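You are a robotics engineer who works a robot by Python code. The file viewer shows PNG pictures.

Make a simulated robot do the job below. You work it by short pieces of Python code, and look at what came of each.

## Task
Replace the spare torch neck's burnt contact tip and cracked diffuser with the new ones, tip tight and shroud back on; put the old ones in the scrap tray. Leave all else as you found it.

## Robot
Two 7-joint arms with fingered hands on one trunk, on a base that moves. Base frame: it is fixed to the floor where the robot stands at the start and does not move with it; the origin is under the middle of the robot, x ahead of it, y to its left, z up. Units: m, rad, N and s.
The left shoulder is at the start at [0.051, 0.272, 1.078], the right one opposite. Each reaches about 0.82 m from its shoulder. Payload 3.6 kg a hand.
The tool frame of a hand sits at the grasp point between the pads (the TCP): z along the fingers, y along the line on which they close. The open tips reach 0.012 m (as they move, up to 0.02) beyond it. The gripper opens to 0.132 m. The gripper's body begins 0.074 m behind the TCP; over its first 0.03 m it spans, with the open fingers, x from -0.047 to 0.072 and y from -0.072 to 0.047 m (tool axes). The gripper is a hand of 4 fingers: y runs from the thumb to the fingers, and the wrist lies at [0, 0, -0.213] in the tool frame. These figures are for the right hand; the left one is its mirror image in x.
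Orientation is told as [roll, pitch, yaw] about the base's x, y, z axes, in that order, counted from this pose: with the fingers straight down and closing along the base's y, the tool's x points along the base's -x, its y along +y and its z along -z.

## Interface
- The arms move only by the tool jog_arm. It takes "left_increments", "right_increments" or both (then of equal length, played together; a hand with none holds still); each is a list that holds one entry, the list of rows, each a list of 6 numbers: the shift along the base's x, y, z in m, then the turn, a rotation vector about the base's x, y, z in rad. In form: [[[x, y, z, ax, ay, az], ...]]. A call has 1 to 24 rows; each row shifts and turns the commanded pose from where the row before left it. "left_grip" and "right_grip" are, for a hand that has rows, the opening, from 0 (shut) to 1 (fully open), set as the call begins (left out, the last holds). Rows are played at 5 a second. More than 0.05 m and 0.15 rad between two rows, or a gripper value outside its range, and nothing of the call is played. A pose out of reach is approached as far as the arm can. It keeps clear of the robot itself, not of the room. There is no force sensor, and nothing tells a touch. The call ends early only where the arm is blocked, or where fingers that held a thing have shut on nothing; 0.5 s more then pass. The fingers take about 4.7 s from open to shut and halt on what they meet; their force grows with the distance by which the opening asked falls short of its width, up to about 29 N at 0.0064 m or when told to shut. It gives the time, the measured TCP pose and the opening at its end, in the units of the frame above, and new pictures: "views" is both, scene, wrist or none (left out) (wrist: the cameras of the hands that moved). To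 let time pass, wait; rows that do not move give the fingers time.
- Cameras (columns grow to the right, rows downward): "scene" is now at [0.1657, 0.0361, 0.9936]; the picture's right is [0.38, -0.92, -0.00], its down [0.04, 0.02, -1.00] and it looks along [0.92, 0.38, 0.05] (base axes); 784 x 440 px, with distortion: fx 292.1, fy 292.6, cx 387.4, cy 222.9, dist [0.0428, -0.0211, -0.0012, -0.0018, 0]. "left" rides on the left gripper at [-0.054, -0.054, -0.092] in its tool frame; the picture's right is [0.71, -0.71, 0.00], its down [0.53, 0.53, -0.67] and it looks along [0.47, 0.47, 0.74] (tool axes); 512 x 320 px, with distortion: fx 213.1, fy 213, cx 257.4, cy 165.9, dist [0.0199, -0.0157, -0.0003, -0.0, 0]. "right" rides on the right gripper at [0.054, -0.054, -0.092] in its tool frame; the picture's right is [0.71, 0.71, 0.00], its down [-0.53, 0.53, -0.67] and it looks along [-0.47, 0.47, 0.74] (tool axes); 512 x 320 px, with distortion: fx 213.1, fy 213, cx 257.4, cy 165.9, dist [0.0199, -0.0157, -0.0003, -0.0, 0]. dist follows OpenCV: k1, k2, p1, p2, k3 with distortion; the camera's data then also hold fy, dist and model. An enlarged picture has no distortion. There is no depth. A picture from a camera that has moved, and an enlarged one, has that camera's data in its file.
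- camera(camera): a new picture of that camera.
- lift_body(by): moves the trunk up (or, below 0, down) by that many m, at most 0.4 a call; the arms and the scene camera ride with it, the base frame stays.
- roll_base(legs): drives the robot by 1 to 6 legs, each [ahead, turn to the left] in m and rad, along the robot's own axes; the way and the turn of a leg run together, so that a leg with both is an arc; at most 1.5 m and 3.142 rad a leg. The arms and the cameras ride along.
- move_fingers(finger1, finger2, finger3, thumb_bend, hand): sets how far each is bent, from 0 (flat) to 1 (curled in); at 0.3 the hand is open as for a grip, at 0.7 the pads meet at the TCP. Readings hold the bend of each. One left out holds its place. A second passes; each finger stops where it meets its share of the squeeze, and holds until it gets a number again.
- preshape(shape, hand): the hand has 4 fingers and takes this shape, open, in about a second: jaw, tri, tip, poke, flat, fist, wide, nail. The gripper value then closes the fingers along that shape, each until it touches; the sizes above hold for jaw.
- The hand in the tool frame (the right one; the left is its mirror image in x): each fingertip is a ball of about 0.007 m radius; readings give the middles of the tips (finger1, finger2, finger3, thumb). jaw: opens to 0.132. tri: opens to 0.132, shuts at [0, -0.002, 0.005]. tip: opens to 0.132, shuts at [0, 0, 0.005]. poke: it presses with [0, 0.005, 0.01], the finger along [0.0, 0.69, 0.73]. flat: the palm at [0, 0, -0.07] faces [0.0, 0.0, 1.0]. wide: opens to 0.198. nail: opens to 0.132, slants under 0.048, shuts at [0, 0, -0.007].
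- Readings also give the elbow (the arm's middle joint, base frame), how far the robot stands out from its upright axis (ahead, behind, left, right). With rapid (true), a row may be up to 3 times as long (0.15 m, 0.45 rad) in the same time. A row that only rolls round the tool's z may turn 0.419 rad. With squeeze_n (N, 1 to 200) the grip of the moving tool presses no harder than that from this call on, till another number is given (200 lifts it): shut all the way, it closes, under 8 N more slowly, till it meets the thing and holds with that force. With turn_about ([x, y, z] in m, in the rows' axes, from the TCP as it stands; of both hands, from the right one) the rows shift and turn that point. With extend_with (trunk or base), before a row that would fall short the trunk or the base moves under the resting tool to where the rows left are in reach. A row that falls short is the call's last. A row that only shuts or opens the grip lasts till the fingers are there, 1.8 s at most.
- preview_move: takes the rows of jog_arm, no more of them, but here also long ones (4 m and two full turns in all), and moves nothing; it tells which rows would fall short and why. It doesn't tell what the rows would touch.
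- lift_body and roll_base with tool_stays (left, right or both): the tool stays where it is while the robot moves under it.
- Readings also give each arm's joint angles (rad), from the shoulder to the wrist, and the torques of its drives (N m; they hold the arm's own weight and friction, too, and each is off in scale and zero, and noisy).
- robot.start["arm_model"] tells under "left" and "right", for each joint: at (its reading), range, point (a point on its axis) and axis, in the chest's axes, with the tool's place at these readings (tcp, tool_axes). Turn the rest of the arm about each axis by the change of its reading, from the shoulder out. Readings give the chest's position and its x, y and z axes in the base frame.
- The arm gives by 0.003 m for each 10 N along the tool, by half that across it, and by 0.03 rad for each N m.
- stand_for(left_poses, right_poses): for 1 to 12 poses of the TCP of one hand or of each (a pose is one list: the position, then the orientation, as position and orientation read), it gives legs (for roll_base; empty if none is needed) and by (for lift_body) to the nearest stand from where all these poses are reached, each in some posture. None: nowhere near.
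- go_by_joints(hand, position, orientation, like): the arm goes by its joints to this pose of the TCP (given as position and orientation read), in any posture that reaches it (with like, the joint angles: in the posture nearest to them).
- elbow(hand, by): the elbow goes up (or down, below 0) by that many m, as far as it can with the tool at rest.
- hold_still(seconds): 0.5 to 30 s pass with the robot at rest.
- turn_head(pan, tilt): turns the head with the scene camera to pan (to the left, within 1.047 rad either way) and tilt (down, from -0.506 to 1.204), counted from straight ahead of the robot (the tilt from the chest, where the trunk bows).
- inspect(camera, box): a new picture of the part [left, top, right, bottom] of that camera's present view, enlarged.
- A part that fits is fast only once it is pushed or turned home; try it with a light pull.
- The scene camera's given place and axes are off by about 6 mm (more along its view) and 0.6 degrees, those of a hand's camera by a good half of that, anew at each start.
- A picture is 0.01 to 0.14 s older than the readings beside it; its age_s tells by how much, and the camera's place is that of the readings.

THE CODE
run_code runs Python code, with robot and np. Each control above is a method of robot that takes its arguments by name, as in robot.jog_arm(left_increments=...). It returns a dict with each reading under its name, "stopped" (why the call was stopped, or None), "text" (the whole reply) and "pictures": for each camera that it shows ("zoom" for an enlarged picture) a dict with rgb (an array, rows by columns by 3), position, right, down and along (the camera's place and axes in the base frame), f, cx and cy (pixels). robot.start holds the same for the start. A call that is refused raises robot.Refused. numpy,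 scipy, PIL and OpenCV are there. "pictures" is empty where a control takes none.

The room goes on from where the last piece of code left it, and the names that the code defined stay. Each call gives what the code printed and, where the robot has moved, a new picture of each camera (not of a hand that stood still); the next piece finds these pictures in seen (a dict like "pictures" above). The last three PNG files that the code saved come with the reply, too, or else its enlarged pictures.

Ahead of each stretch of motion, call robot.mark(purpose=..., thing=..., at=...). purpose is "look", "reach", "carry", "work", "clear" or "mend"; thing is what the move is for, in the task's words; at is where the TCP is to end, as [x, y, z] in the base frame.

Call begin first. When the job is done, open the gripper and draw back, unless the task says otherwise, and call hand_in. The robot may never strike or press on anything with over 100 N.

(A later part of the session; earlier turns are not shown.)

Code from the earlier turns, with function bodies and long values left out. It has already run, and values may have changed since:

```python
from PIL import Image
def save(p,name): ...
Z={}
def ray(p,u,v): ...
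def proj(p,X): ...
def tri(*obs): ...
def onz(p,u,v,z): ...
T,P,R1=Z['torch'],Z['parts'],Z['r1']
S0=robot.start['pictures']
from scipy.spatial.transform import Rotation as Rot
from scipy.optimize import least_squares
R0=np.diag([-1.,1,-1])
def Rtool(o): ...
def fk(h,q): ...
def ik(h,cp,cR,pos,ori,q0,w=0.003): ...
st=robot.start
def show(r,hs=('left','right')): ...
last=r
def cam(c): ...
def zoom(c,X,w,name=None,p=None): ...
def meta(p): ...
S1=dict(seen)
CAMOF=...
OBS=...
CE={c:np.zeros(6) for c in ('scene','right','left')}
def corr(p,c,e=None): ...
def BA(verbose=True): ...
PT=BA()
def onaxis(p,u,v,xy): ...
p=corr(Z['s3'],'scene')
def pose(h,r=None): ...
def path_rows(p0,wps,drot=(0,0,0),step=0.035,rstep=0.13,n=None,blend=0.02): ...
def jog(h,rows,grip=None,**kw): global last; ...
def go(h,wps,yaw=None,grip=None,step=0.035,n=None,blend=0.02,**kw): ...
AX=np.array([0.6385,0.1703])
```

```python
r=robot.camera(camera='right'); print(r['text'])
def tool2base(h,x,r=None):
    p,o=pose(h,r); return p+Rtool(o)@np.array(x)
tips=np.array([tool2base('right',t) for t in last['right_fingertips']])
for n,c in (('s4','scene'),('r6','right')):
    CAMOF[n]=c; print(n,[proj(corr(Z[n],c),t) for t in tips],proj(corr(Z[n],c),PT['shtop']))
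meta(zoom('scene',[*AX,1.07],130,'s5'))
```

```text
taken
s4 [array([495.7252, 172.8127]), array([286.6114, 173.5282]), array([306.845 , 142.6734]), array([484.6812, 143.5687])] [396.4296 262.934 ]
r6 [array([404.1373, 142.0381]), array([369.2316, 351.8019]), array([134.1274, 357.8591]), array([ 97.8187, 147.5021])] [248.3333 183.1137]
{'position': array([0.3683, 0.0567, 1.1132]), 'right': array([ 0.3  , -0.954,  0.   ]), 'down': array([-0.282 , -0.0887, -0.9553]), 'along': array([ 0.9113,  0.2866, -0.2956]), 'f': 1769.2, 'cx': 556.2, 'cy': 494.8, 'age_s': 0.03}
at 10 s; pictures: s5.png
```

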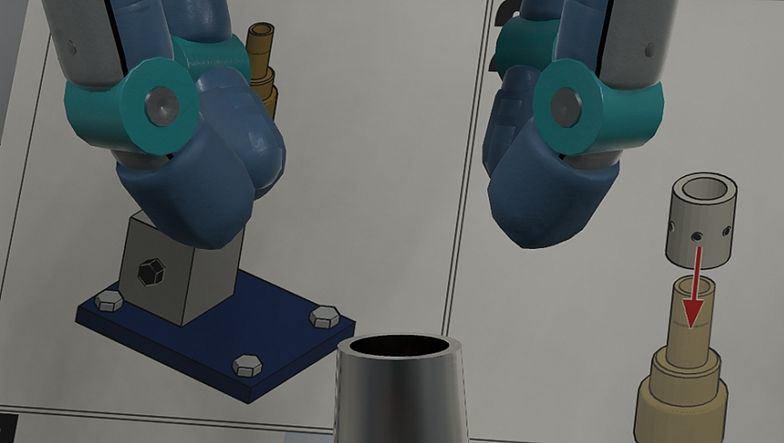

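```python
LOG={'left':[],'right':[]}
def camR(p):
    A=np.array([p['right'],p['down'],p['along']]).T; U,_,V=np.linalg.svd(A); return U@V
def logp(h,p,pos,ori):
    A=camR(p); e=(A.T@(np.array(pos)-p['position']),A.T@Rtool(ori))
    if not LOG[h] or np.linalg.norm(LOG[h][-1][0]-e[0])>1.5e-4: LOG[h].append(e)
for h in LOG: logp(h,S0[h],st[h+'_position'],st[h+'_orientation'])
logp('left',S1['left'],[0.51,0.4274,1.2018],[0,.002,.184]); logp('right',S1['right'],[0.6182,0.0086,1.2194],[0,.002,.184])
logp('right',Z['r6'],*pose('right'))
for h in LOG:
    for t,Rm in LOG[h]: print(h,-Rm.T@t,Rm.round(4).tolist())
def tcp_from(h,p):
    t=np.mean([e[0] for e in LOG[h]],axis=0); Rm=Rot.from_matrix(np.array([e[1] for e in LOG[h]])).mean().as_matrix()
    A=camR(p); return p['position']+A@t, A@Rm
pp,RR=tcp_from('right',Z['r6']); print(pp,Rot.from_matrix(RR@R0).as_euler('xyz'))
KN=[('r6','right','r6',[.0171,-.0171,.005],267,146),('s4','right','r6',[.0171,.0171,.005],377.5,170),('s4','right','r6',[-.0171,-.0171,.005],385,140)]
OBS['shtop'].append(('r6',259.5,174)); OBS['bBR'].append(('r6',181,29))
def BA(verbose=True):
    names=list(OBS); cs=list(CE)
    X0=[tri(*[(corr(Z[n],CAMOF[n]),u,v) for n,u,v in OBS[k]])[0] for k in names]
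    sg={'scene':np.r_[.004,.004,.006,.007,.007,.007],'right':np.r_[.0025,.0025,.003,.005,.005,.005]}; sg['left']=sg['right']
    KX=[]
    for n,h,hp,x,u,v in KN:
        pp,RR=tcp_from(h,Z[hp]); KX.append(pp+RR@np.array(x))
    def f(x):
        res=[x[6*i:6*i+6]/sg[c] for i,c in enumerate(cs)]
        PC={n:corr(Z[n],c,x[6*cs.index(c):6*cs.index(c)+6]) for n,c in CAMOF.items()}
        for j,k in enumerate(names):
            X=x[18+3*j:21+3*j]
            for n,u,v in OBS[k]:
                p=PC[n]; s=np.hypot(0.8,p['f']*0.0005); res.append((proj(p,X)-[u,v])/s)
        for (n,h,hp,_,u,v),X in zip(KN,KX):
            p=PC[n]; k=p['f']/np.linalg.norm(X-p['position']); res.append((proj(p,X)-[u,v])/(k*np.array([0.0004,0.0012])))
        return np.concatenate(res)
    s=least_squares(f,np.r_[np.concatenate([CE[c] for c in cs]),np.concatenate(X0)],x_scale=0.001)
    sd=np.sqrt(np.diag(np.linalg.inv(s.jac.T@s.jac)))
    for i,c in enumerate(cs): CE[c]=s.x[6*i:6*i+6]; print(c,CE[c],sd[6*i:6*i+6])
    PT={k:s.x[18+3*j:21+3*j] for j,k in enumerate(names)}
    for j,k in enumerate(names):
        if k[0] not in 'bko' or k in('kFR','oBR'): print(k,PT[k],sd[18+3*j:21+3*j])
    print('rms',np.sqrt(np.mean(s.fun[18:]**2)),'max',np.abs(s.fun[18:]).max(),s.fun[-2*len(KN):]); return PT
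PT=BA()
```

```text
left [-0.0548 -0.0552 -0.0909] [[0.7067, -0.7076, -0.0001], [0.5264, 0.5259, -0.6681], [0.4728, 0.472, 0.7441]]
left [-0.0537 -0.054  -0.0914] [[0.7065, -0.7077, 0.0014], [0.5275, 0.5253, -0.6676], [0.4718, 0.4724, 0.7445]]
right [ 0.0556 -0.0568 -0.0939] [[0.7079, 0.7063, -0.0012], [-0.5259, 0.526, -0.6684], [-0.4714, 0.4738, 0.7438]]
right [ 0.0553 -0.0557 -0.0924] [[0.707, 0.7072, 0.0004], [-0.525, 0.5253, -0.6697], [-0.4738, 0.4733, 0.7427]]
right [ 0.055  -0.0536 -0.0934] [[0.7061, 0.7082, -0.0009], [-0.5279, 0.5255, -0.6672], [-0.472, 0.4715, 0.7449]]
[0.6363 0.1711 1.0827] [-0.001   0.0064  1.1497]
scene [-0.0038  0.0616 -0.0456  0.1109 -0.0328  0.1576] [0.0005 0.001  0.0008 0.002  0.001  0.0024]
right [-0.0077 -0.0024  0.0206  0.0467  0.0855  0.0861] [0.0004 0.0005 0.0008 0.0014 0.0013 0.0011]
left [-0.  0.  0. -0. -0.  0.] [0.0025 0.0025 0.003  0.005  0.005  0.005 ]
shtop [0.6265 0.1742 1.0363] [0.0003 0.0003 0.0007]
ntip [0.6052 0.0737 0.8628] [0.0005 0.0006 0.0008]
ndif [0.6122 0.025  0.8429] [0.0005 0.0007 0.0008]
kFR [0.5917 0.0621 0.8364] [0.0005 0.0007 0.0008]
oBR [0.6506 0.0095 0.821 ] [0.0005 0.0007 0.0008]
rms 11.542175056471175 max 68.1644024344469 [ -5.5991   0.9644  16.9851 -12.3831  15.5471  -4.681 ]
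at 10 s; pictures: none, as the robot has not moved
```

```python
OBS['bBR'].pop()
Z['r6f']=seen['right']; CAMOF['r6f']='right'
OBS['bBR'].append(('r6f',242,11.5)); OBS['bFR'].append(('r6f',285.5,24))
CE={c:np.zeros(6) for c in CE}
PT=BA()
```

```text
scene [ 0.0026 -0.0046 -0.001  -0.0117 -0.0044 -0.0136] [0.0004 0.0008 0.0009 0.002  0.0009 0.0025]
right [-0.001  -0.0008 -0.003   0.0061  0.0013 -0.0033] [0.0005 0.0006 0.0008 0.0014 0.0013 0.0013]
left [ 0.  0. -0.  0. -0. -0.] [0.0025 0.0025 0.003  0.005  0.005  0.005 ]
shtop [0.6394 0.1683 1.0498] [0.0003 0.0003 0.0007]
ntip [0.6394 0.0484 0.9014] [0.0005 0.0006 0.0008]
ndif [ 0.6477 -0.0015  0.8904] [0.0005 0.0007 0.0008]
kFR [0.6286 0.0332 0.8772] [0.0005 0.0007 0.0008]
oBR [ 0.6884 -0.0198  0.868 ] [0.0005 0.0007 0.0009]
rms 0.6210171232418165 max 1.781660457918793 [ 0.9645  1.2112 -1.3419  0.0201 -0.6025  0.883 ]
at 10 s; pictures: none, as the robot has not moved
```

```python
HP={}
def hp(h,verbose=False):
    p=cam(h); logp(h,p,*pose(h)); pp,RR=tcp_from(h,p); o=Rot.from_matrix(RR@R0).as_euler('xyz'); HP[h]=p
    if verbose: print(h,'tcp',pp,o)
    return pp,RR,o
def go(h,wps,yaw=None,grip=None,step=0.035,n=None,blend=0.02,dyaw=None,level=True,rp=(0,0),**kw):
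    p,RR,o=hp(h); dy=0 if yaw is None else (yaw-o[2]+np.pi)%(2*np.pi)-np.pi
    if dyaw is not None: dy=dyaw
    rows=path_rows(p,wps,(0,0,dy),step=step,n=n,blend=blend,rstep=0.4 if kw.get('rapid') else 0.13)
    if level:
        e=Rot.from_matrix(Rtool([rp[0],rp[1],o[2]])@RR.T).as_rotvec(); rows[0,3:5]+=e[:2]
    return jog(h,rows,grip,**kw)
AX=PT['shtop'][:2].copy()
robot.mark(purpose='reach',thing='shroud',at=[*AX,1.026])
go('right',[[*AX,1.06],[*AX,1.026]],grip=0.27,step=0.018); show(last,['right']); hp('right',1)
zoom('right',[*AX,1.03],200,'r7'); zoom('scene',[*AX,1.02],170,'s6');
```

```text
t 11.4 stopped None
right [0.6419, 0.1676, 1.0259] [0.001, -0.004, 1.149] w 0.0348 q [1.827, 0.194, -1.504, 1.101, -1.276, 1.424, 1.841]
   tips [[0.0274, -0.0001, 0.0057], [0.0006, 0.0281, 0.0058], [-0.0269, -0.0002, 0.0059], [0.0001, -0.0246, 0.0058]] tau [15.26, 5.13, 5.28, 0.28, -0.11, -0.11, 0.11]
right tcp [0.6412 0.167  1.026 ] [-0.001  -0.0066  1.1496]
at 11 s; pictures: scene, right, r7.png, s6.png
```

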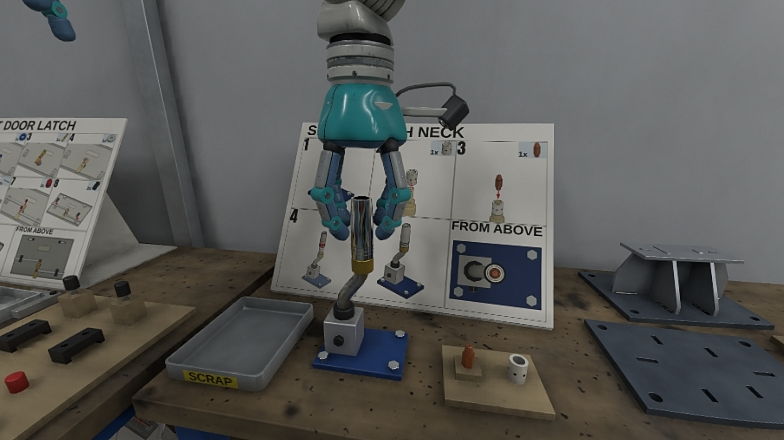

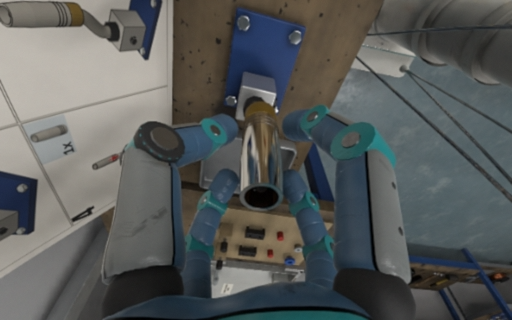

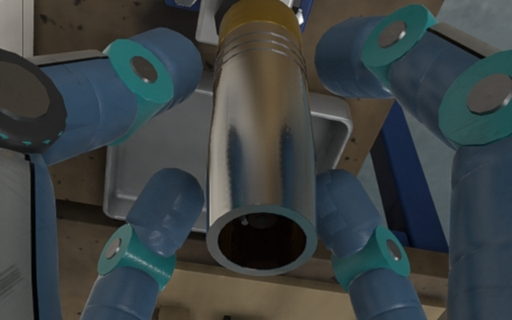

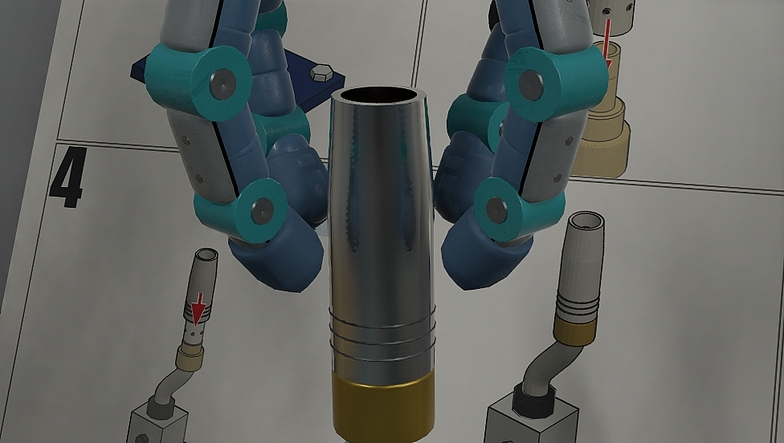

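```python
hp('right',1); meta(HP['right']); meta(Z['r7']); meta(Z['r6']); meta(Z['r6f'])
for t,Rm in LOG['right']: print(-Rm.T@t)
print(last['text'])
```

```text
right tcp [0.6412 0.167  1.026 ] [-0.001  -0.0066  1.1496]
{'position': array([0.6685, 0.0931, 1.119 ]), 'right': array([-0.9344, -0.3562, -0.0059]), 'down': array([-0.2678,  0.691 ,  0.6714]), 'along': array([-0.2351,  0.629 , -0.741 ]), 'f': 213.1, 'cx': 257.4, 'cy': 165.9, 'fy': 213.0, 'dist': array([ 0.0199, -0.0157, -0.0003, -0.    ,  0.    ]), 'model': 'radial', 'age_s': 0.041}
{'position': array([0.6685, 0.0931, 1.119 ]), 'right': array([-0.9344, -0.3562, -0.0059]), 'down': array([-0.2678,  0.691 ,  0.6714]), 'along': array([-0.2351,  0.629 , -0.741 ]), 'f': 546.4, 'cx': 251.8, 'cy': 160.9, 'age_s': 0.041}
{'position': array([0.6644, 0.0986, 1.1764]), 'right': array([-0.9344, -0.3561,  0.0044]), 'down': array([-0.2634,  0.6993,  0.6645]), 'along': array([-0.2397,  0.6198, -0.7472]), 'f': 683.7, 'cx': 263.6, 'cy': 300.3, 'age_s': 0.03}
{'position': array([0.6644, 0.0986, 1.1764]), 'right': array([-0.9344, -0.3561,  0.0044]), 'down': array([-0.2634,  0.6993,  0.6645]), 'along': array([-0.2397,  0.6198, -0.7472]), 'f': 213.1, 'cx': 257.4, 'cy': 165.9, 'fy': 213.0, 'dist': array([ 0.0199, -0.0157, -0.0003, -0.    ,  0.    ]), 'model': 'radial', 'age_s': 0.03}
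[ 0.0556 -0.0568 -0.0939]
[ 0.0553 -0.0557 -0.0924]
[ 0.055  -0.0536 -0.0934]
[ 0.0567 -0.0547 -0.0934]
t: 11.4
left_position: [0.5102, 0.4275, 1.2017]
left_orientation: [0.0, 0.002, 0.184]
left_grip_width: 0.1318
left_shape: jaw
left_bend: [0.3, 0.3, 0.3, 0.3]
left_fingertips: [[-0.073, 0.0003, 0.005], [-0.0006, 0.0731, 0.0054], [0.073, 0.0005, 0.0048], [-0.0004, -0.0731, 0.005]]
left_joint angles: [2.288, 1.517, -1.899, 1.894, -1.007, 1.62, -0.855]
left_joint torques: [9.67, -2.17, 6.72, -2.69, -0.07, 0.07, 0.06]
left_elbow: [0.2486, 0.549, 1.3846]
right_position: [0.6419, 0.1676, 1.0259]
right_orientation: [0.001, -0.004, 1.149]
right_grip_width: 0.0348
right_shape: jaw
right_bend: [0.57, 0.57, 0.57, 0.6]
right_fingertips: [[0.0274, -0.0001, 0.0057], [0.0006, 0.0281, 0.0058], [-0.0269, -0.0002, 0.0059], [0.0001, -0.0246, 0.0058]]
right_joint angles: [1.827, 0.194, -1.504, 1.101, -1.276, 1.424, 1.841]
right_joint torques: [15.26, 5.13, 5.28, 0.28, -0.11, -0.11, 0.11]
right_elbow: [0.5672, -0.1136, 1.2736]
right joints allow a turn about the tool's z of: [1.222, -4.712]
trunk travel left (down, up): [-0.471, 0.205]
robot x, y, heading: [0.197, 0.0125, 0.187]
stands out: [0.517, 0.256, 0.597, 0.35]
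chest position: [0.2029, 0.0156, 1.1942]
chest axes: [[0.9828, 0.1839, -0.0167], [-0.1839, 0.9829, -0.0002], [0.0164, 0.0032, 0.9999]]
head pan, tilt: [0.12, 0.298]
at 11 s; pictures: none, as the robot has not moved
```

```python
jog('right',[[0,0,0,0,0.004,0]],grip=0.0,squeeze_n=29); show(last,['right'])
hp('right',1)
zoom('right',[*AX,1.03],200,'r8'); zoom('scene',[*AX,1.02],170,'s7');
```

```text
t 12.1 stopped None
right [0.641, 0.1673, 1.0254] [0.007, 0.001, 1.152] w 0.0204 q [1.826, 0.19, -1.503, 1.091, -1.271, 1.431, 1.834]
   tips [[0.0182, -0.0006, 0.0048], [0.0, 0.018, 0.0053], [-0.0175, 0.0, 0.0062], [0.0006, -0.0174, 0.0045]] tau [15.05, 4.93, 4.99, -0.33, -0.15, 0.1, 0.08]
right tcp [0.6409 0.1682 1.0249] [0.008  0.0007 1.1508]
at 12 s; pictures: scene, right, r8.png, s7.png
```

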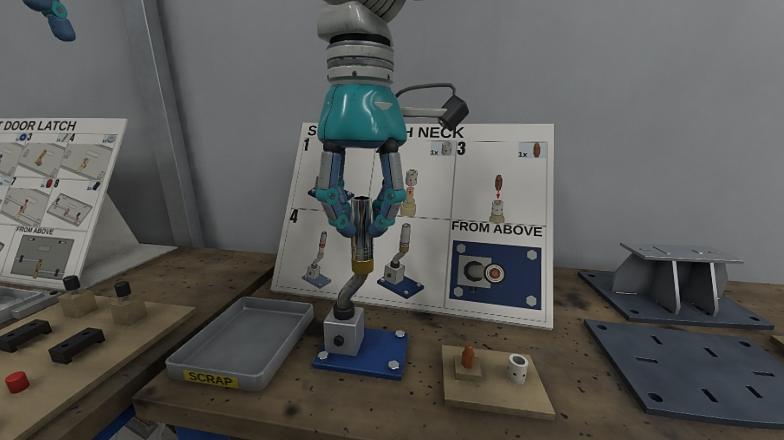

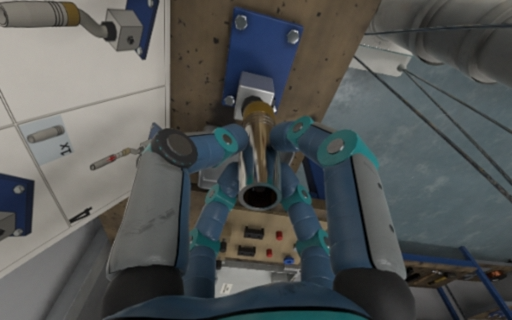

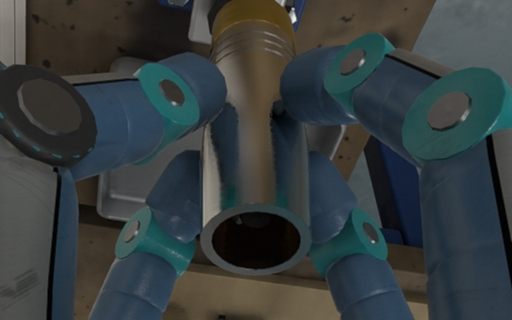

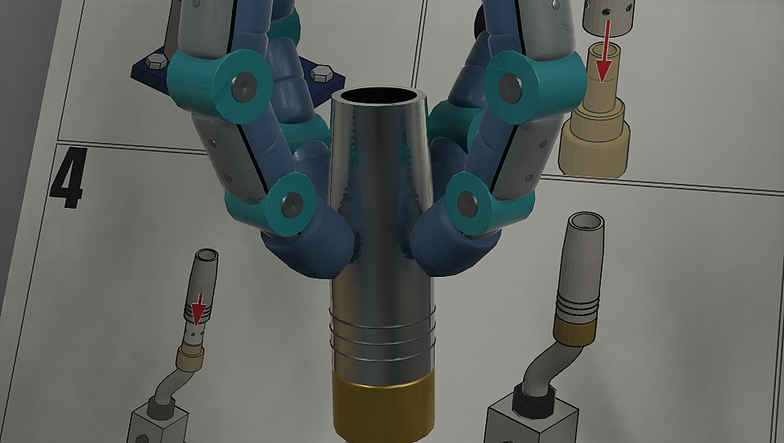

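```python
G_sh=dict(read=pose('right'),cam=HP['right'],q=last['right_joint angles'])
robot.mark(purpose='work',thing='shroud',at=[0.641,0.168,1.10])
jog('right',[[0,0.0008,0.002,0,0,0],[0,0,0.003,0,0,0],[0,0,0.004,0,0,0],[0,0,0.004,0,0,0]]); show(last,['right'])
hp('right',1)
zoom('right',[*AX,1.04],200,'r9'); zoom('scene',[*AX,1.02],170,'s8');
```

```text
t 13.4 stopped None
right [0.6414, 0.1661, 1.0385] [0.007, 0.001, 1.152] w 0.0204 q [1.845, 0.199, -1.491, 1.089, -1.258, 1.45, 1.831]
   tips [[0.015, 0.0, 0.0046], [0.0003, 0.017, 0.0052], [-0.0142, 0.0, 0.0043], [0.0002, -0.0116, 0.0032]] tau [15.6, 5.31, 5.52, 0.03, -0.14, -0.04, 0.1]
right tcp [0.6408 0.1668 1.0384] [ 0.0061 -0.0009  1.1533]
at 13 s; pictures: scene, right, r9.png, s8.png
```

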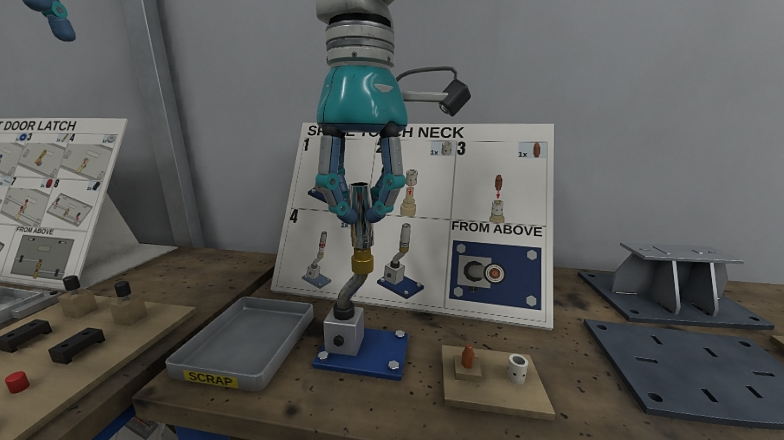

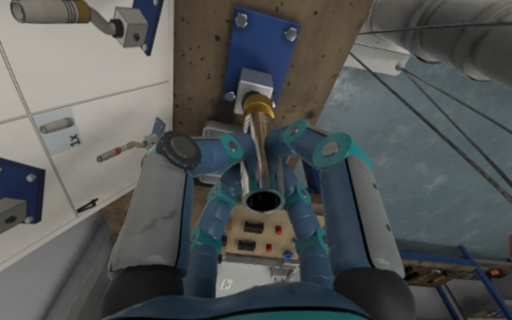

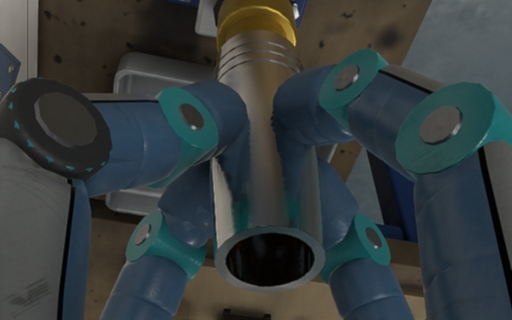

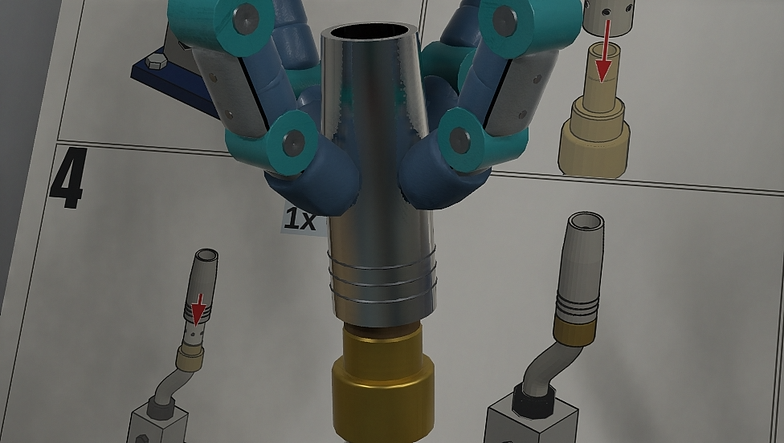

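```python
jog('right',[[0.001,0,0.006,0,0,0],[0.0005,0,0.01,0,0,0],[0,0,0.012,0,0,0],[0,0,0.014,0,0,0],[0,0,0.014,0,0,0],[0,0,0.012,0,0,0],[0,0,0.006,0,0,0]]); show(last,['right'])
hp('right',1)
zoom('right',[*AX,1.06],300,'r10'); meta(zoom('scene',[*AX,1.012],130,'s9')); zoom('scene',[*AX,1.10],170,'s10');
```

```text
t 15.2 stopped None
right [0.6403, 0.166, 1.113] [0.007, 0.001, 1.152] w 0.0204 q [1.955, 0.216, -1.424, 1.011, -1.187, 1.578, 1.787]
   tips [[0.015, 0.0, 0.0046], [0.0003, 0.017, 0.0052], [-0.0142, 0.0, 0.0043], [0.0002, -0.0116, 0.0032]] tau [14.56, 6.37, 4.75, 0.06, -0.14, -0.1, 0.05]
right tcp [0.6403 0.1669 1.1132] [0.0074 0.0006 1.1504]
{'position': array([0.3684, 0.0567, 1.1132]), 'right': array([ 0.3   , -0.9539, -0.0001]), 'down': array([-0.2821, -0.0886, -0.9553]), 'along': array([ 0.9113,  0.2866, -0.2957]), 'f': 1768.1, 'cx': 532.3, 'cy': 163.7, 'age_s': 0.026}
at 15 s; pictures: scene, right, r10.png, s9.png, s10.png
```

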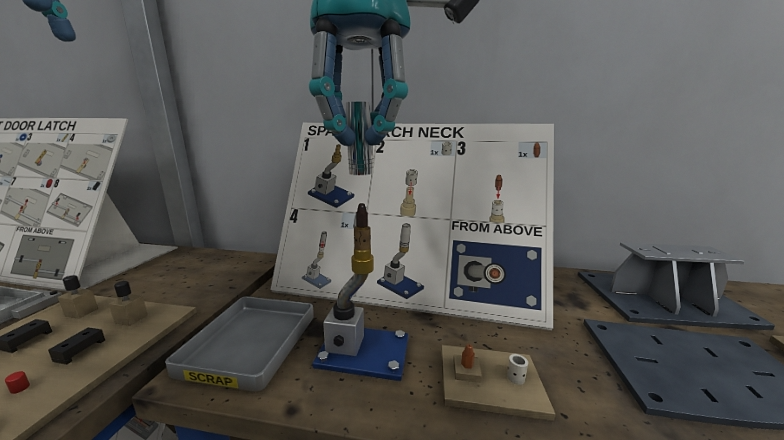

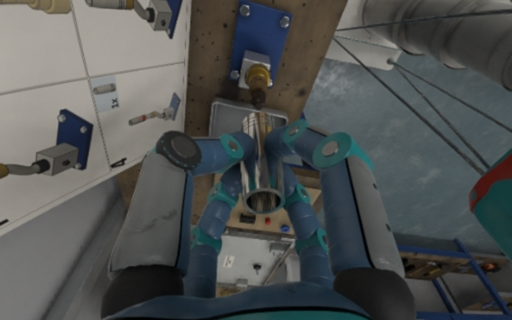

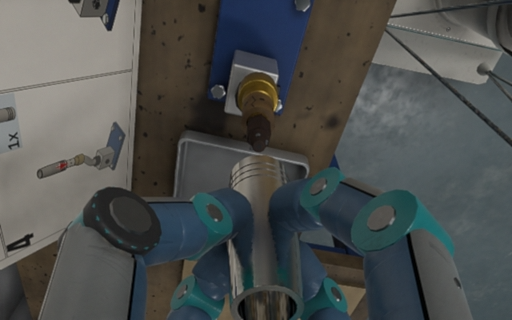

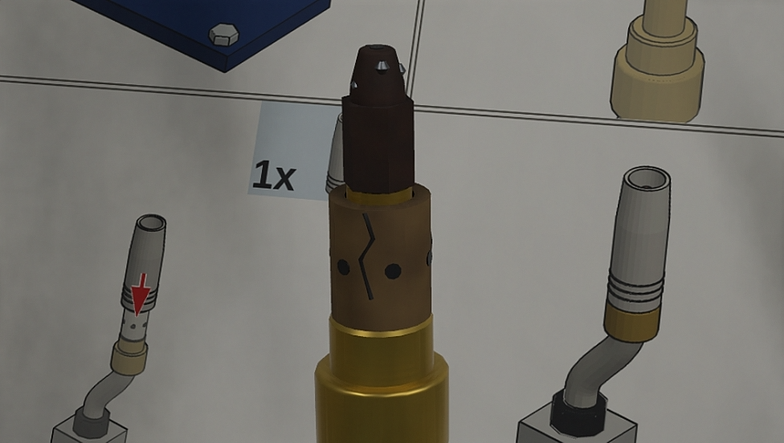

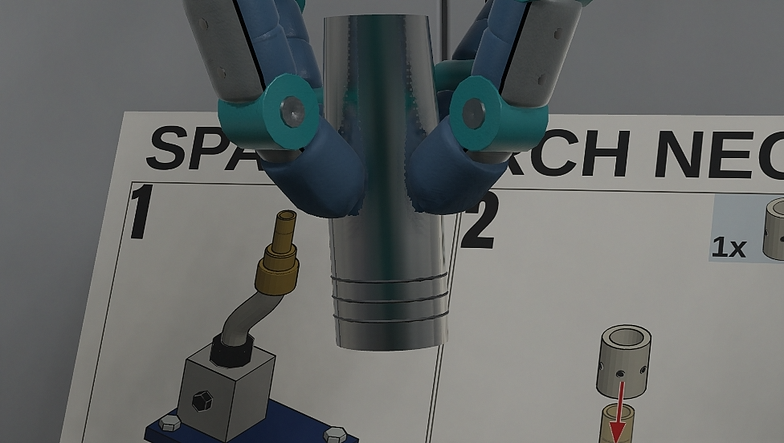

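```python
def enh(p,box,k,name,gain=1.0,gamma=1.0):
    a=p['rgb'][box[1]:box[3],box[0]:box[2]].astype(float)/255
    a=np.clip((a*gain)**gamma,0,1)*255
    Image.fromarray(a.astype('uint8')).resize(((box[2]-box[0])*k,(box[3]-box[1])*k),Image.BICUBIC).save(name)
def avgzoom(c,X,w,name,n=5):
    p=cam(c); zs=[zoom(c,X,w,p=p) for i in range(n)]; z=dict(zs[0]); z['rgb']=np.mean([a['rgb'] for a in zs],axis=0).round().astype('uint8'); Z[name]=z; return z
AX=np.array([0.6405,0.168])
p=corr(Z['s9'],'scene')
for nm,(a,b) in dict(top=((360,48),(394,48)),hextop=((342,100),(413,100)),hexbot=((345,184),(415,184)),diftop=((328,194),(431,194)),difbot=((331,317),(432,317)),seat=((329,362),(434,362)),collar=((315,368),(449,368))).items():
    A,B=onaxis(p,*a,AX),onaxis(p,*b,AX); print(nm,(A+B)/2,np.linalg.norm(A-B))
z=avgzoom('scene',[*AX,1.012],130,'s9'); enh(z,[300,30,460,220],4,'a.png',gain=3.5)
z=avgzoom('right',[*AX,1.03],80,'r11'); enh(z,[156,40,356,280],3,'b.png',gain=3.0); meta(z)
```

```text
top [0.6401 0.1688 1.0439] 0.0057680071459501785
hextop [0.64   0.1688 1.0348] 0.012153921993700674
hexbot [0.6401 0.1686 1.0195] 0.012169285399071342
diftop [0.6399 0.1686 1.0178] 0.017929171586808776
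difbot [0.6399 0.1686 0.9945] 0.017989662449216872
seat [0.6399 0.1687 0.9858] 0.018859809215710628
collar [0.6397 0.1686 0.9847] 0.024081596665805147
{'position': array([0.6684, 0.0938, 1.206 ]), 'right': array([-0.9342, -0.3568,  0.0048]), 'down': array([-0.261 ,  0.6926,  0.6724]), 'along': array([-0.2432,  0.6269, -0.7401]), 'f': 1365.8, 'cx': 264.7, 'cy': 600.3, 'age_s': 0.026}
at 15 s; pictures: a.png, b.png
```

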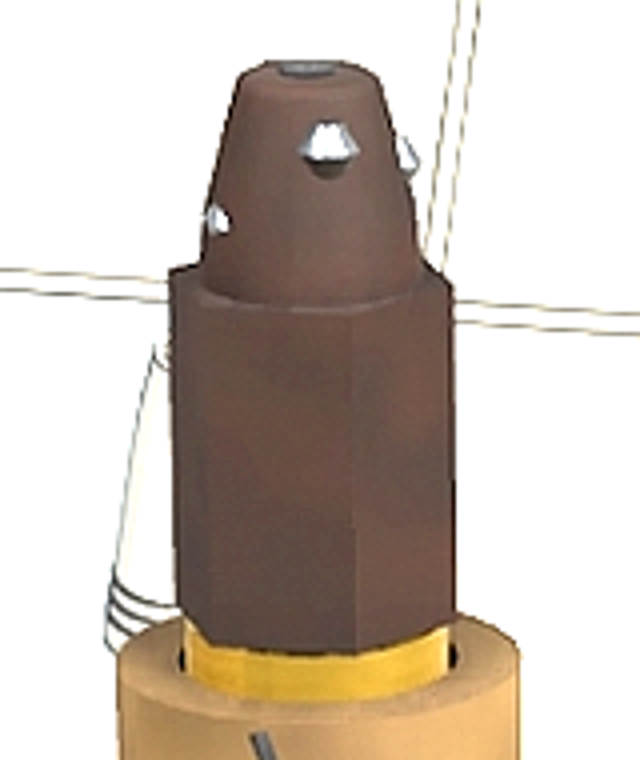

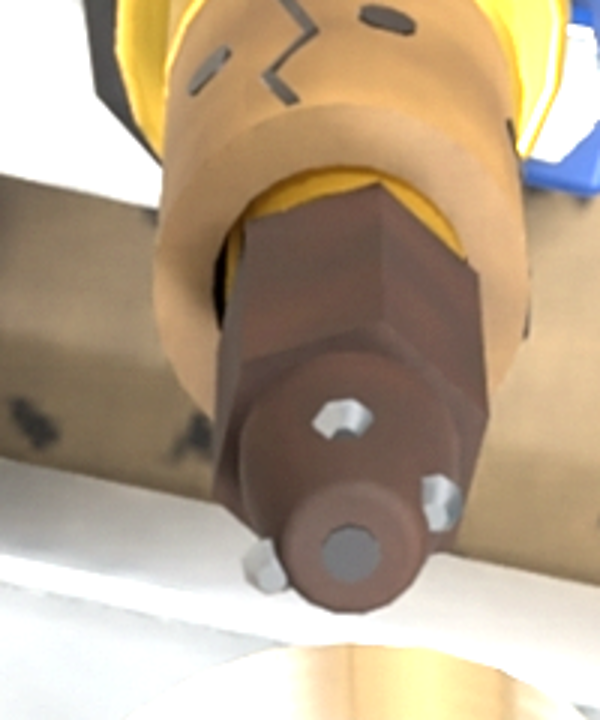

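```python
AX=np.array([0.6402,0.1684])
CMD={'left':np.array([0.5101,0.4274,1.2018,0.184]),'right':np.array([0.6403,0.1665,1.113,1.151])}
def rows_to(h,wps,yaw=None,**kw):
    c=CMD[h]; dy=0 if yaw is None else yaw-c[3]
    rows=path_rows(c[:3],wps,(0,0,dy),**kw); CMD[h]=np.r_[wps[-1],c[3]+dy]; return rows
def mv(h,wps,yaw=None,grip=None,step=0.035,n=None,blend=0.02,rstep=0.14,**kw):
    return jog(h,rows_to(h,wps,yaw,step=step,n=n,blend=blend,rstep=rstep),grip,**kw)
PARK=[0.772,-0.177,1.125]
rl=rows_to('left',[[*AX,1.12],[*AX,1.07]],-1.958,n=17,blend=0.04)
rr=rows_to('right',[PARK],n=13); rr=np.r_[rr,np.zeros((4,6))]
print(np.abs(rl).max(0),np.abs(rr).max(0))
pv=robot.preview_move(left_increments=[rl.tolist()],right_increments=[rr.tolist()]); print(pv['text'])
```

```text
[0.0095 0.0189 0.0203 0.     0.     0.1364] [0.0113 0.0294 0.001  0.     0.     0.    ]
every row is in reach
left fingertips at the last pose, as now bent (base frame): [[0.612, 0.1, 1.065], [0.707, 0.14, 1.065], [0.667, 0.235, 1.065], [0.572, 0.195, 1.065]]
right fingertips at the last pose, as now bent (base frame): [[0.768, -0.191, 1.12], [0.758, -0.17, 1.119], [0.78, -0.163, 1.12], [0.785, -0.182, 1.121]]
at 15 s; pictures: scene
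```

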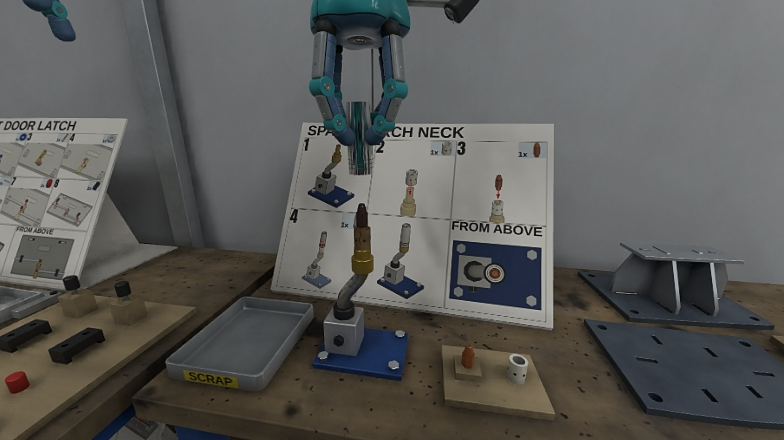

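```python
robot.mark(purpose='reach',thing='burnt contact tip',at=[*AX,1.034])
last=robot.jog_arm(left_increments=[rl.tolist()],right_increments=[rr.tolist()],left_grip=0.24); show(last)
hp('left',1); hp('right',1)
zoom('left',[*AX,1.045],160,'l1'); zoom('right',[*AX,1.04],80,'r12'); zoom('scene',[*AX,1.04],170,'s11');
```

```text
t 19.8 stopped None
left [0.6385, 0.1663, 1.0705] [-0.002, -0.003, -1.953] w 0.0319 q [1.885, 0.661, -1.592, 1.552, -1.182, 1.379, -2.512]
   tips [[-0.0213, 0.0007, 0.0046], [-0.0002, 0.0218, 0.0055], [0.0219, -0.0003, 0.0047], [-0.0001, -0.0231, 0.0045]] tau [15.55, 3.3, 6.91, -1.87, -0.05, 0.12, 0.06]
right [0.7731, -0.1766, 1.1228] [0.007, 0.001, 1.152] w 0.0198 q [1.731, 1.061, -1.44, 1.375, -1.264, 1.637, 1.276]
   tips [[0.015, 0.0, 0.0046], [0.0003, 0.017, 0.0052], [-0.0142, 0.0, 0.0043], [0.0006, -0.0123, 0.0041]] tau [14.96, 2.78, 6.07, -0.27, -0.14, -0.09, 0.08]
left tcp [0.639  0.1657 1.0706] [-0.0012 -0.0035 -1.9542]
right tcp [ 0.7727 -0.1758  1.1229] [0.0067 0.0017 1.1508]
at 20 s; pictures: scene, right, left, l1.png, r12.png, s11.png
```

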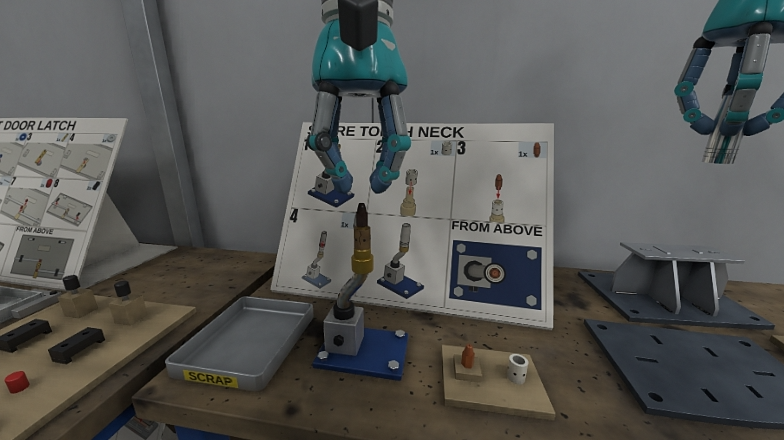

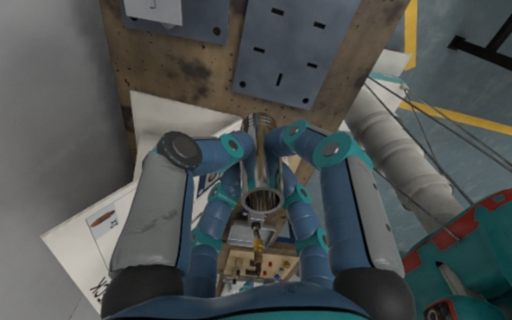

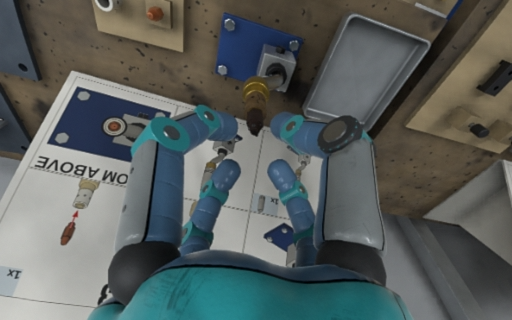

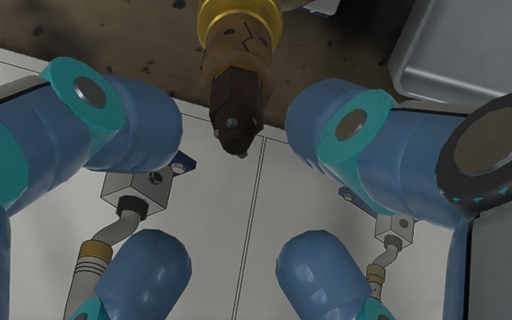

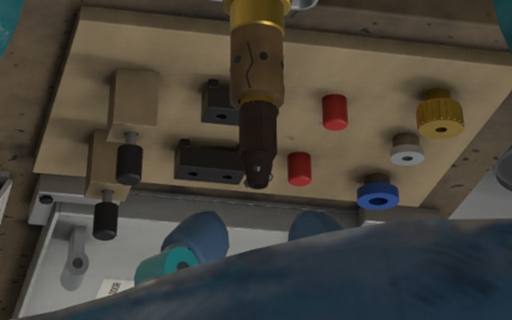

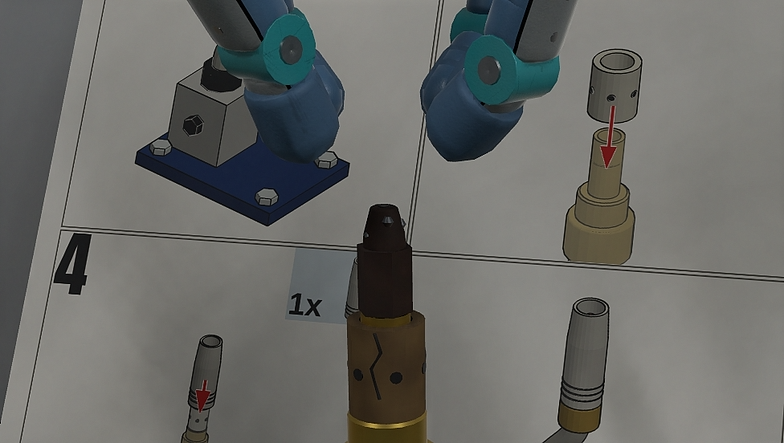

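```python
def views(tag,z=1.03,lw=160,sw=170,X=None):
    X=[*AX,z] if X is None else X
    hp('left',1)
    zoom('left',X,lw,'l'+tag); zoom('right',X,80,'r'+tag); zoom('scene',X,sw,'s'+tag)
mv('left',[[0.6398,0.1678,1.034]],grip=0.18,step=0.014); show(last,['left'])
views('A')
```

```text
t 21.1 stopped None
left [0.6392, 0.1655, 1.0316] [-0.002, -0.003, -1.953] w 0.0251 q [1.845, 0.637, -1.642, 1.569, -1.222, 1.302, -2.492]
   tips [[-0.0178, 0.0003, 0.005], [0.0002, 0.0187, 0.0051], [0.0196, 0.0006, 0.0048], [-0.0008, -0.0193, 0.0041]] tau [16.15, 3.06, 7.3, -1.64, -0.01, 0.22, 0.04]
left tcp [0.6385 0.1651 1.0317] [-0.0025 -0.0028 -1.9542]
at 21 s; pictures: scene, left, lA.png, rA.png, sA.png
```

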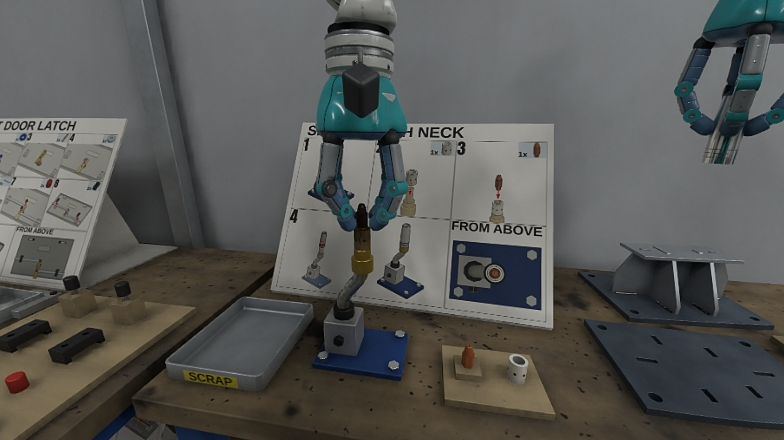

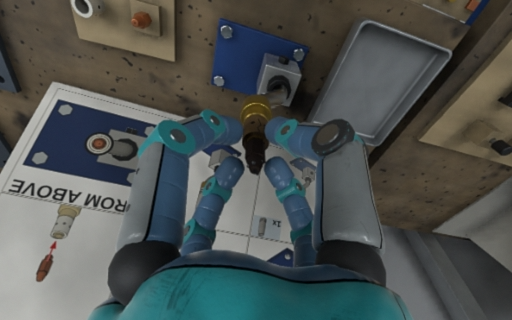

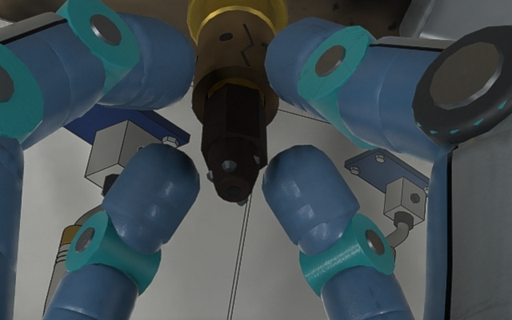

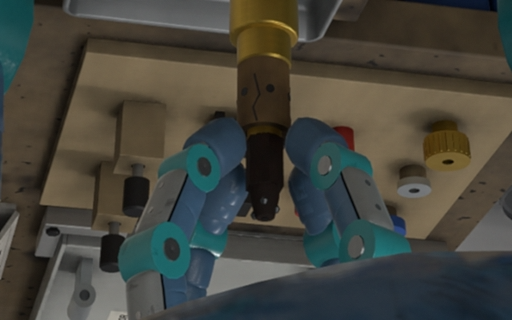

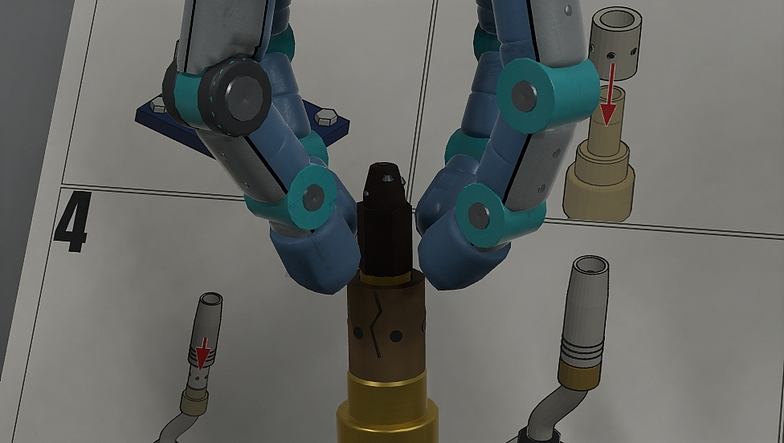

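```python
def rel(h,d,dyaw=0,**kw): return mv(h,[CMD[h][:3]+np.array(d)],CMD[h][3]+dyaw,**kw)
rows=np.r_[rows_to('left',[CMD['left'][:3]+[-0.0003,0.0009,0.0013]],n=1),np.zeros((3,6))]
jog('left',rows,grip=0.0,squeeze_n=16); show(last,['left']); print(last['left_bend'])
views('B')
```

```text
t 22.4 stopped None
left [0.6384, 0.167, 1.0329] [-0.002, -0.004, -1.955] w 0.0084 q [1.845, 0.639, -1.641, 1.571, -1.22, 1.306, -2.494]
   tips [[-0.009, -0.0003, 0.0057], [0.0002, 0.0109, 0.0045], [0.0107, 0.0007, 0.0045], [0.0002, -0.0104, 0.0061]] tau [15.82, 3.58, 6.72, -1.62, -0.24, 0.27, 0.14]
[0.69, 0.68, 0.68, 0.68]
left tcp [0.6379 0.1667 1.0334] [-0.0028 -0.0034 -1.9538]
at 22 s; pictures: scene, left, lB.png, rB.png, sB.png
```

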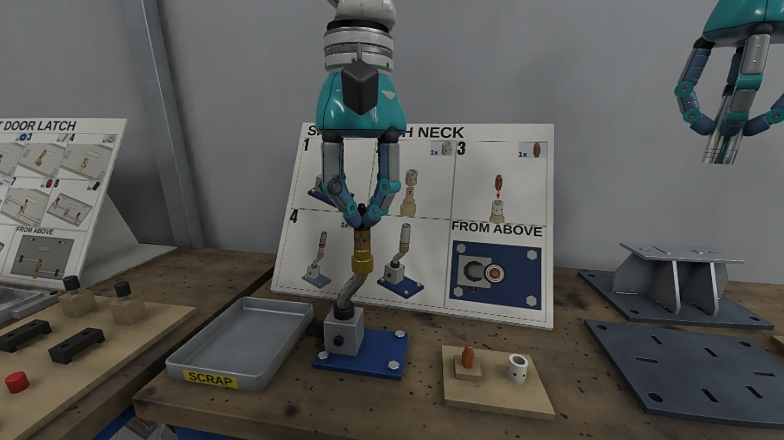

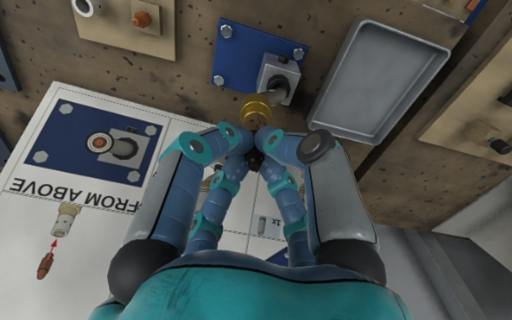

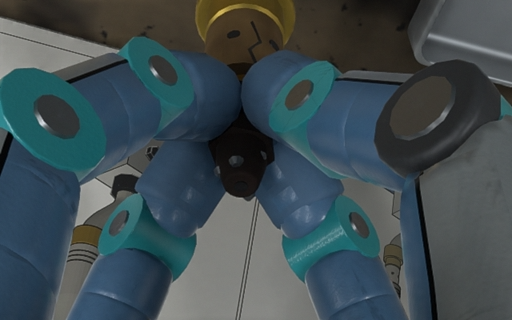

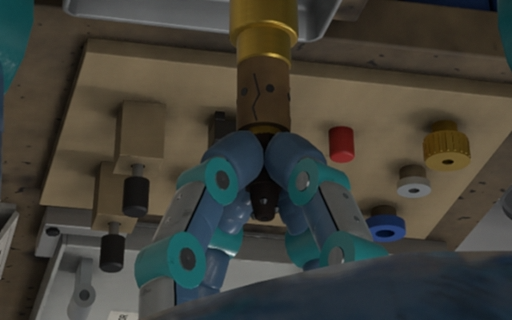

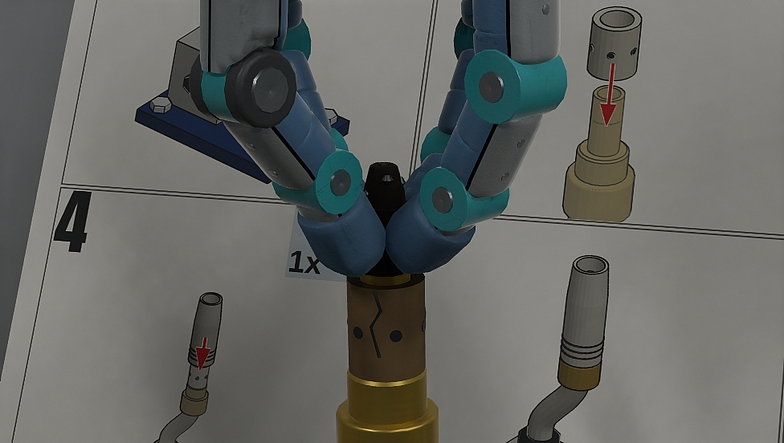

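```python
def twist(h,a,dz=0,rate=0.35,**kw):
    return jog(h,rows_to(h,[CMD[h][:3]+[0,0,dz]],CMD[h][3]+a,rstep=rate),**kw)
robot.mark(purpose='work',thing='burnt contact tip',at=list(CMD['left'][:3]))
twist('left',1.05,rate=0.25); show(last,['left'])
views('C')
```

```text
t 24.1 stopped None
left [0.6399, 0.1663, 1.0337] [0.002, -0.001, -0.906] w 0.007 q [1.92, 0.632, -1.742, 1.573, -1.148, 1.232, -1.47]
   tips [[-0.0078, -0.0004, 0.0036], [0.0004, 0.0099, 0.0047], [0.0097, 0.0003, 0.0046], [-0.0004, -0.0087, 0.005]] tau [16.3, 3.93, 6.23, -1.46, 0.17, 1.01, 0.14]
left tcp [0.6388 0.1668 1.034 ] [ 0.001  -0.0008 -0.9036]
at 24 s; pictures: scene, left, lC.png, rC.png, sC.png
```

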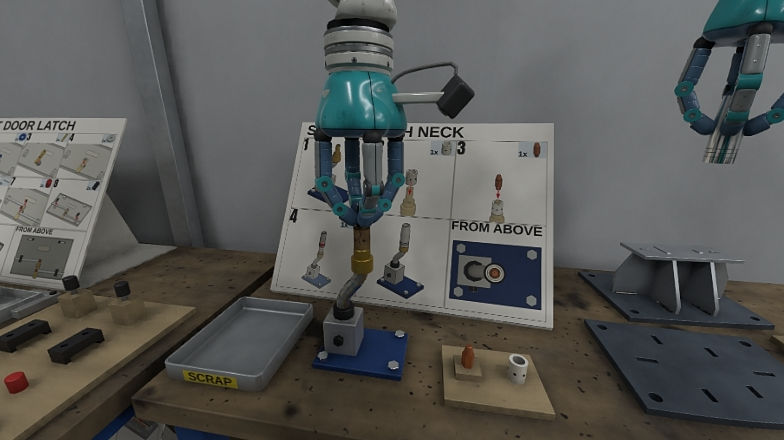

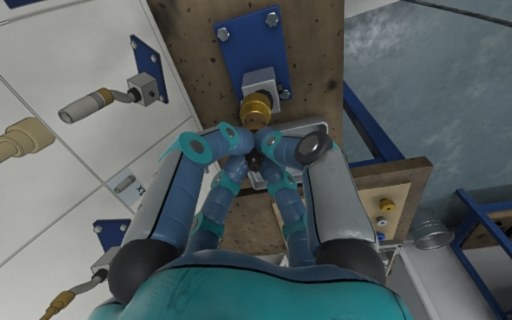

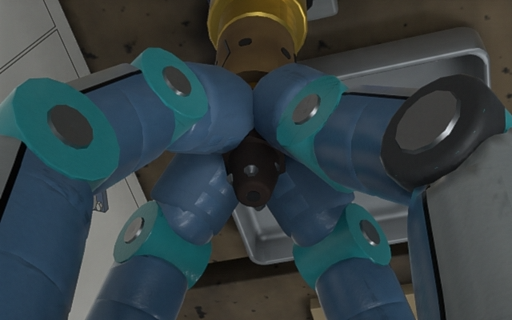

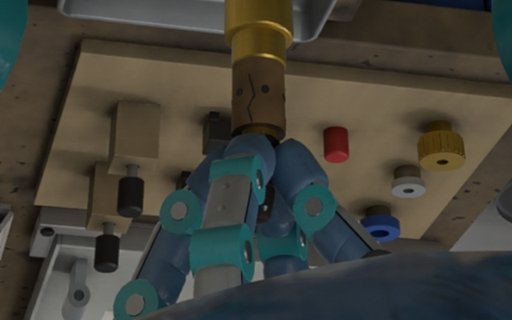

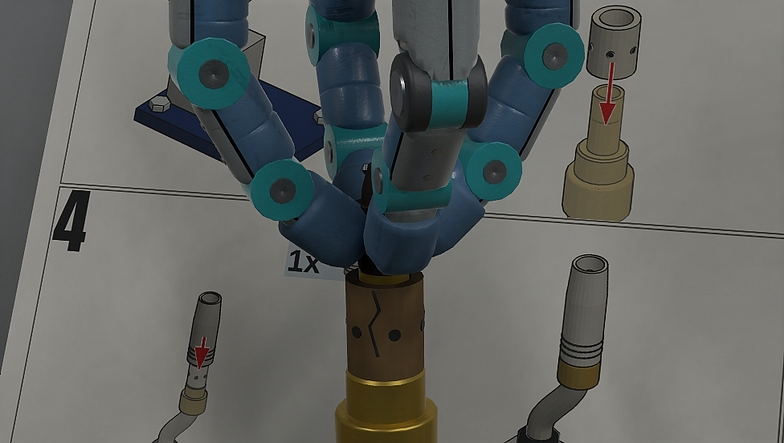

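```python
twist('left',4.19,dz=0.001,rate=0.4); show(last,['left'])
print([l for l in last['text'].split('\n') if 'allow' in l])
views('D')
```

```text
t 27.0 stopped None
left [0.6389, 0.167, 1.0355] [0.005, 0.005, -2.996] w 0.007 q [2.302, 0.44, -2.316, 1.571, -0.536, 0.871, 2.361]
   tips [[-0.0086, 0.0001, 0.0052], [0.0004, 0.0099, 0.0047], [0.0097, 0.0003, 0.0046], [-0.0004, -0.0087, 0.005]] tau [15.66, 4.82, 2.33, -4.22, -0.38, 0.41, 0.08]
["left joints allow a turn about the tool's z of: [5.76, -0.873]"]
left tcp [0.6389 0.1668 1.0358] [ 0.0036  0.0062 -2.9952]
at 27 s; pictures: scene, left, lD.png, rD.png, sD.png
```

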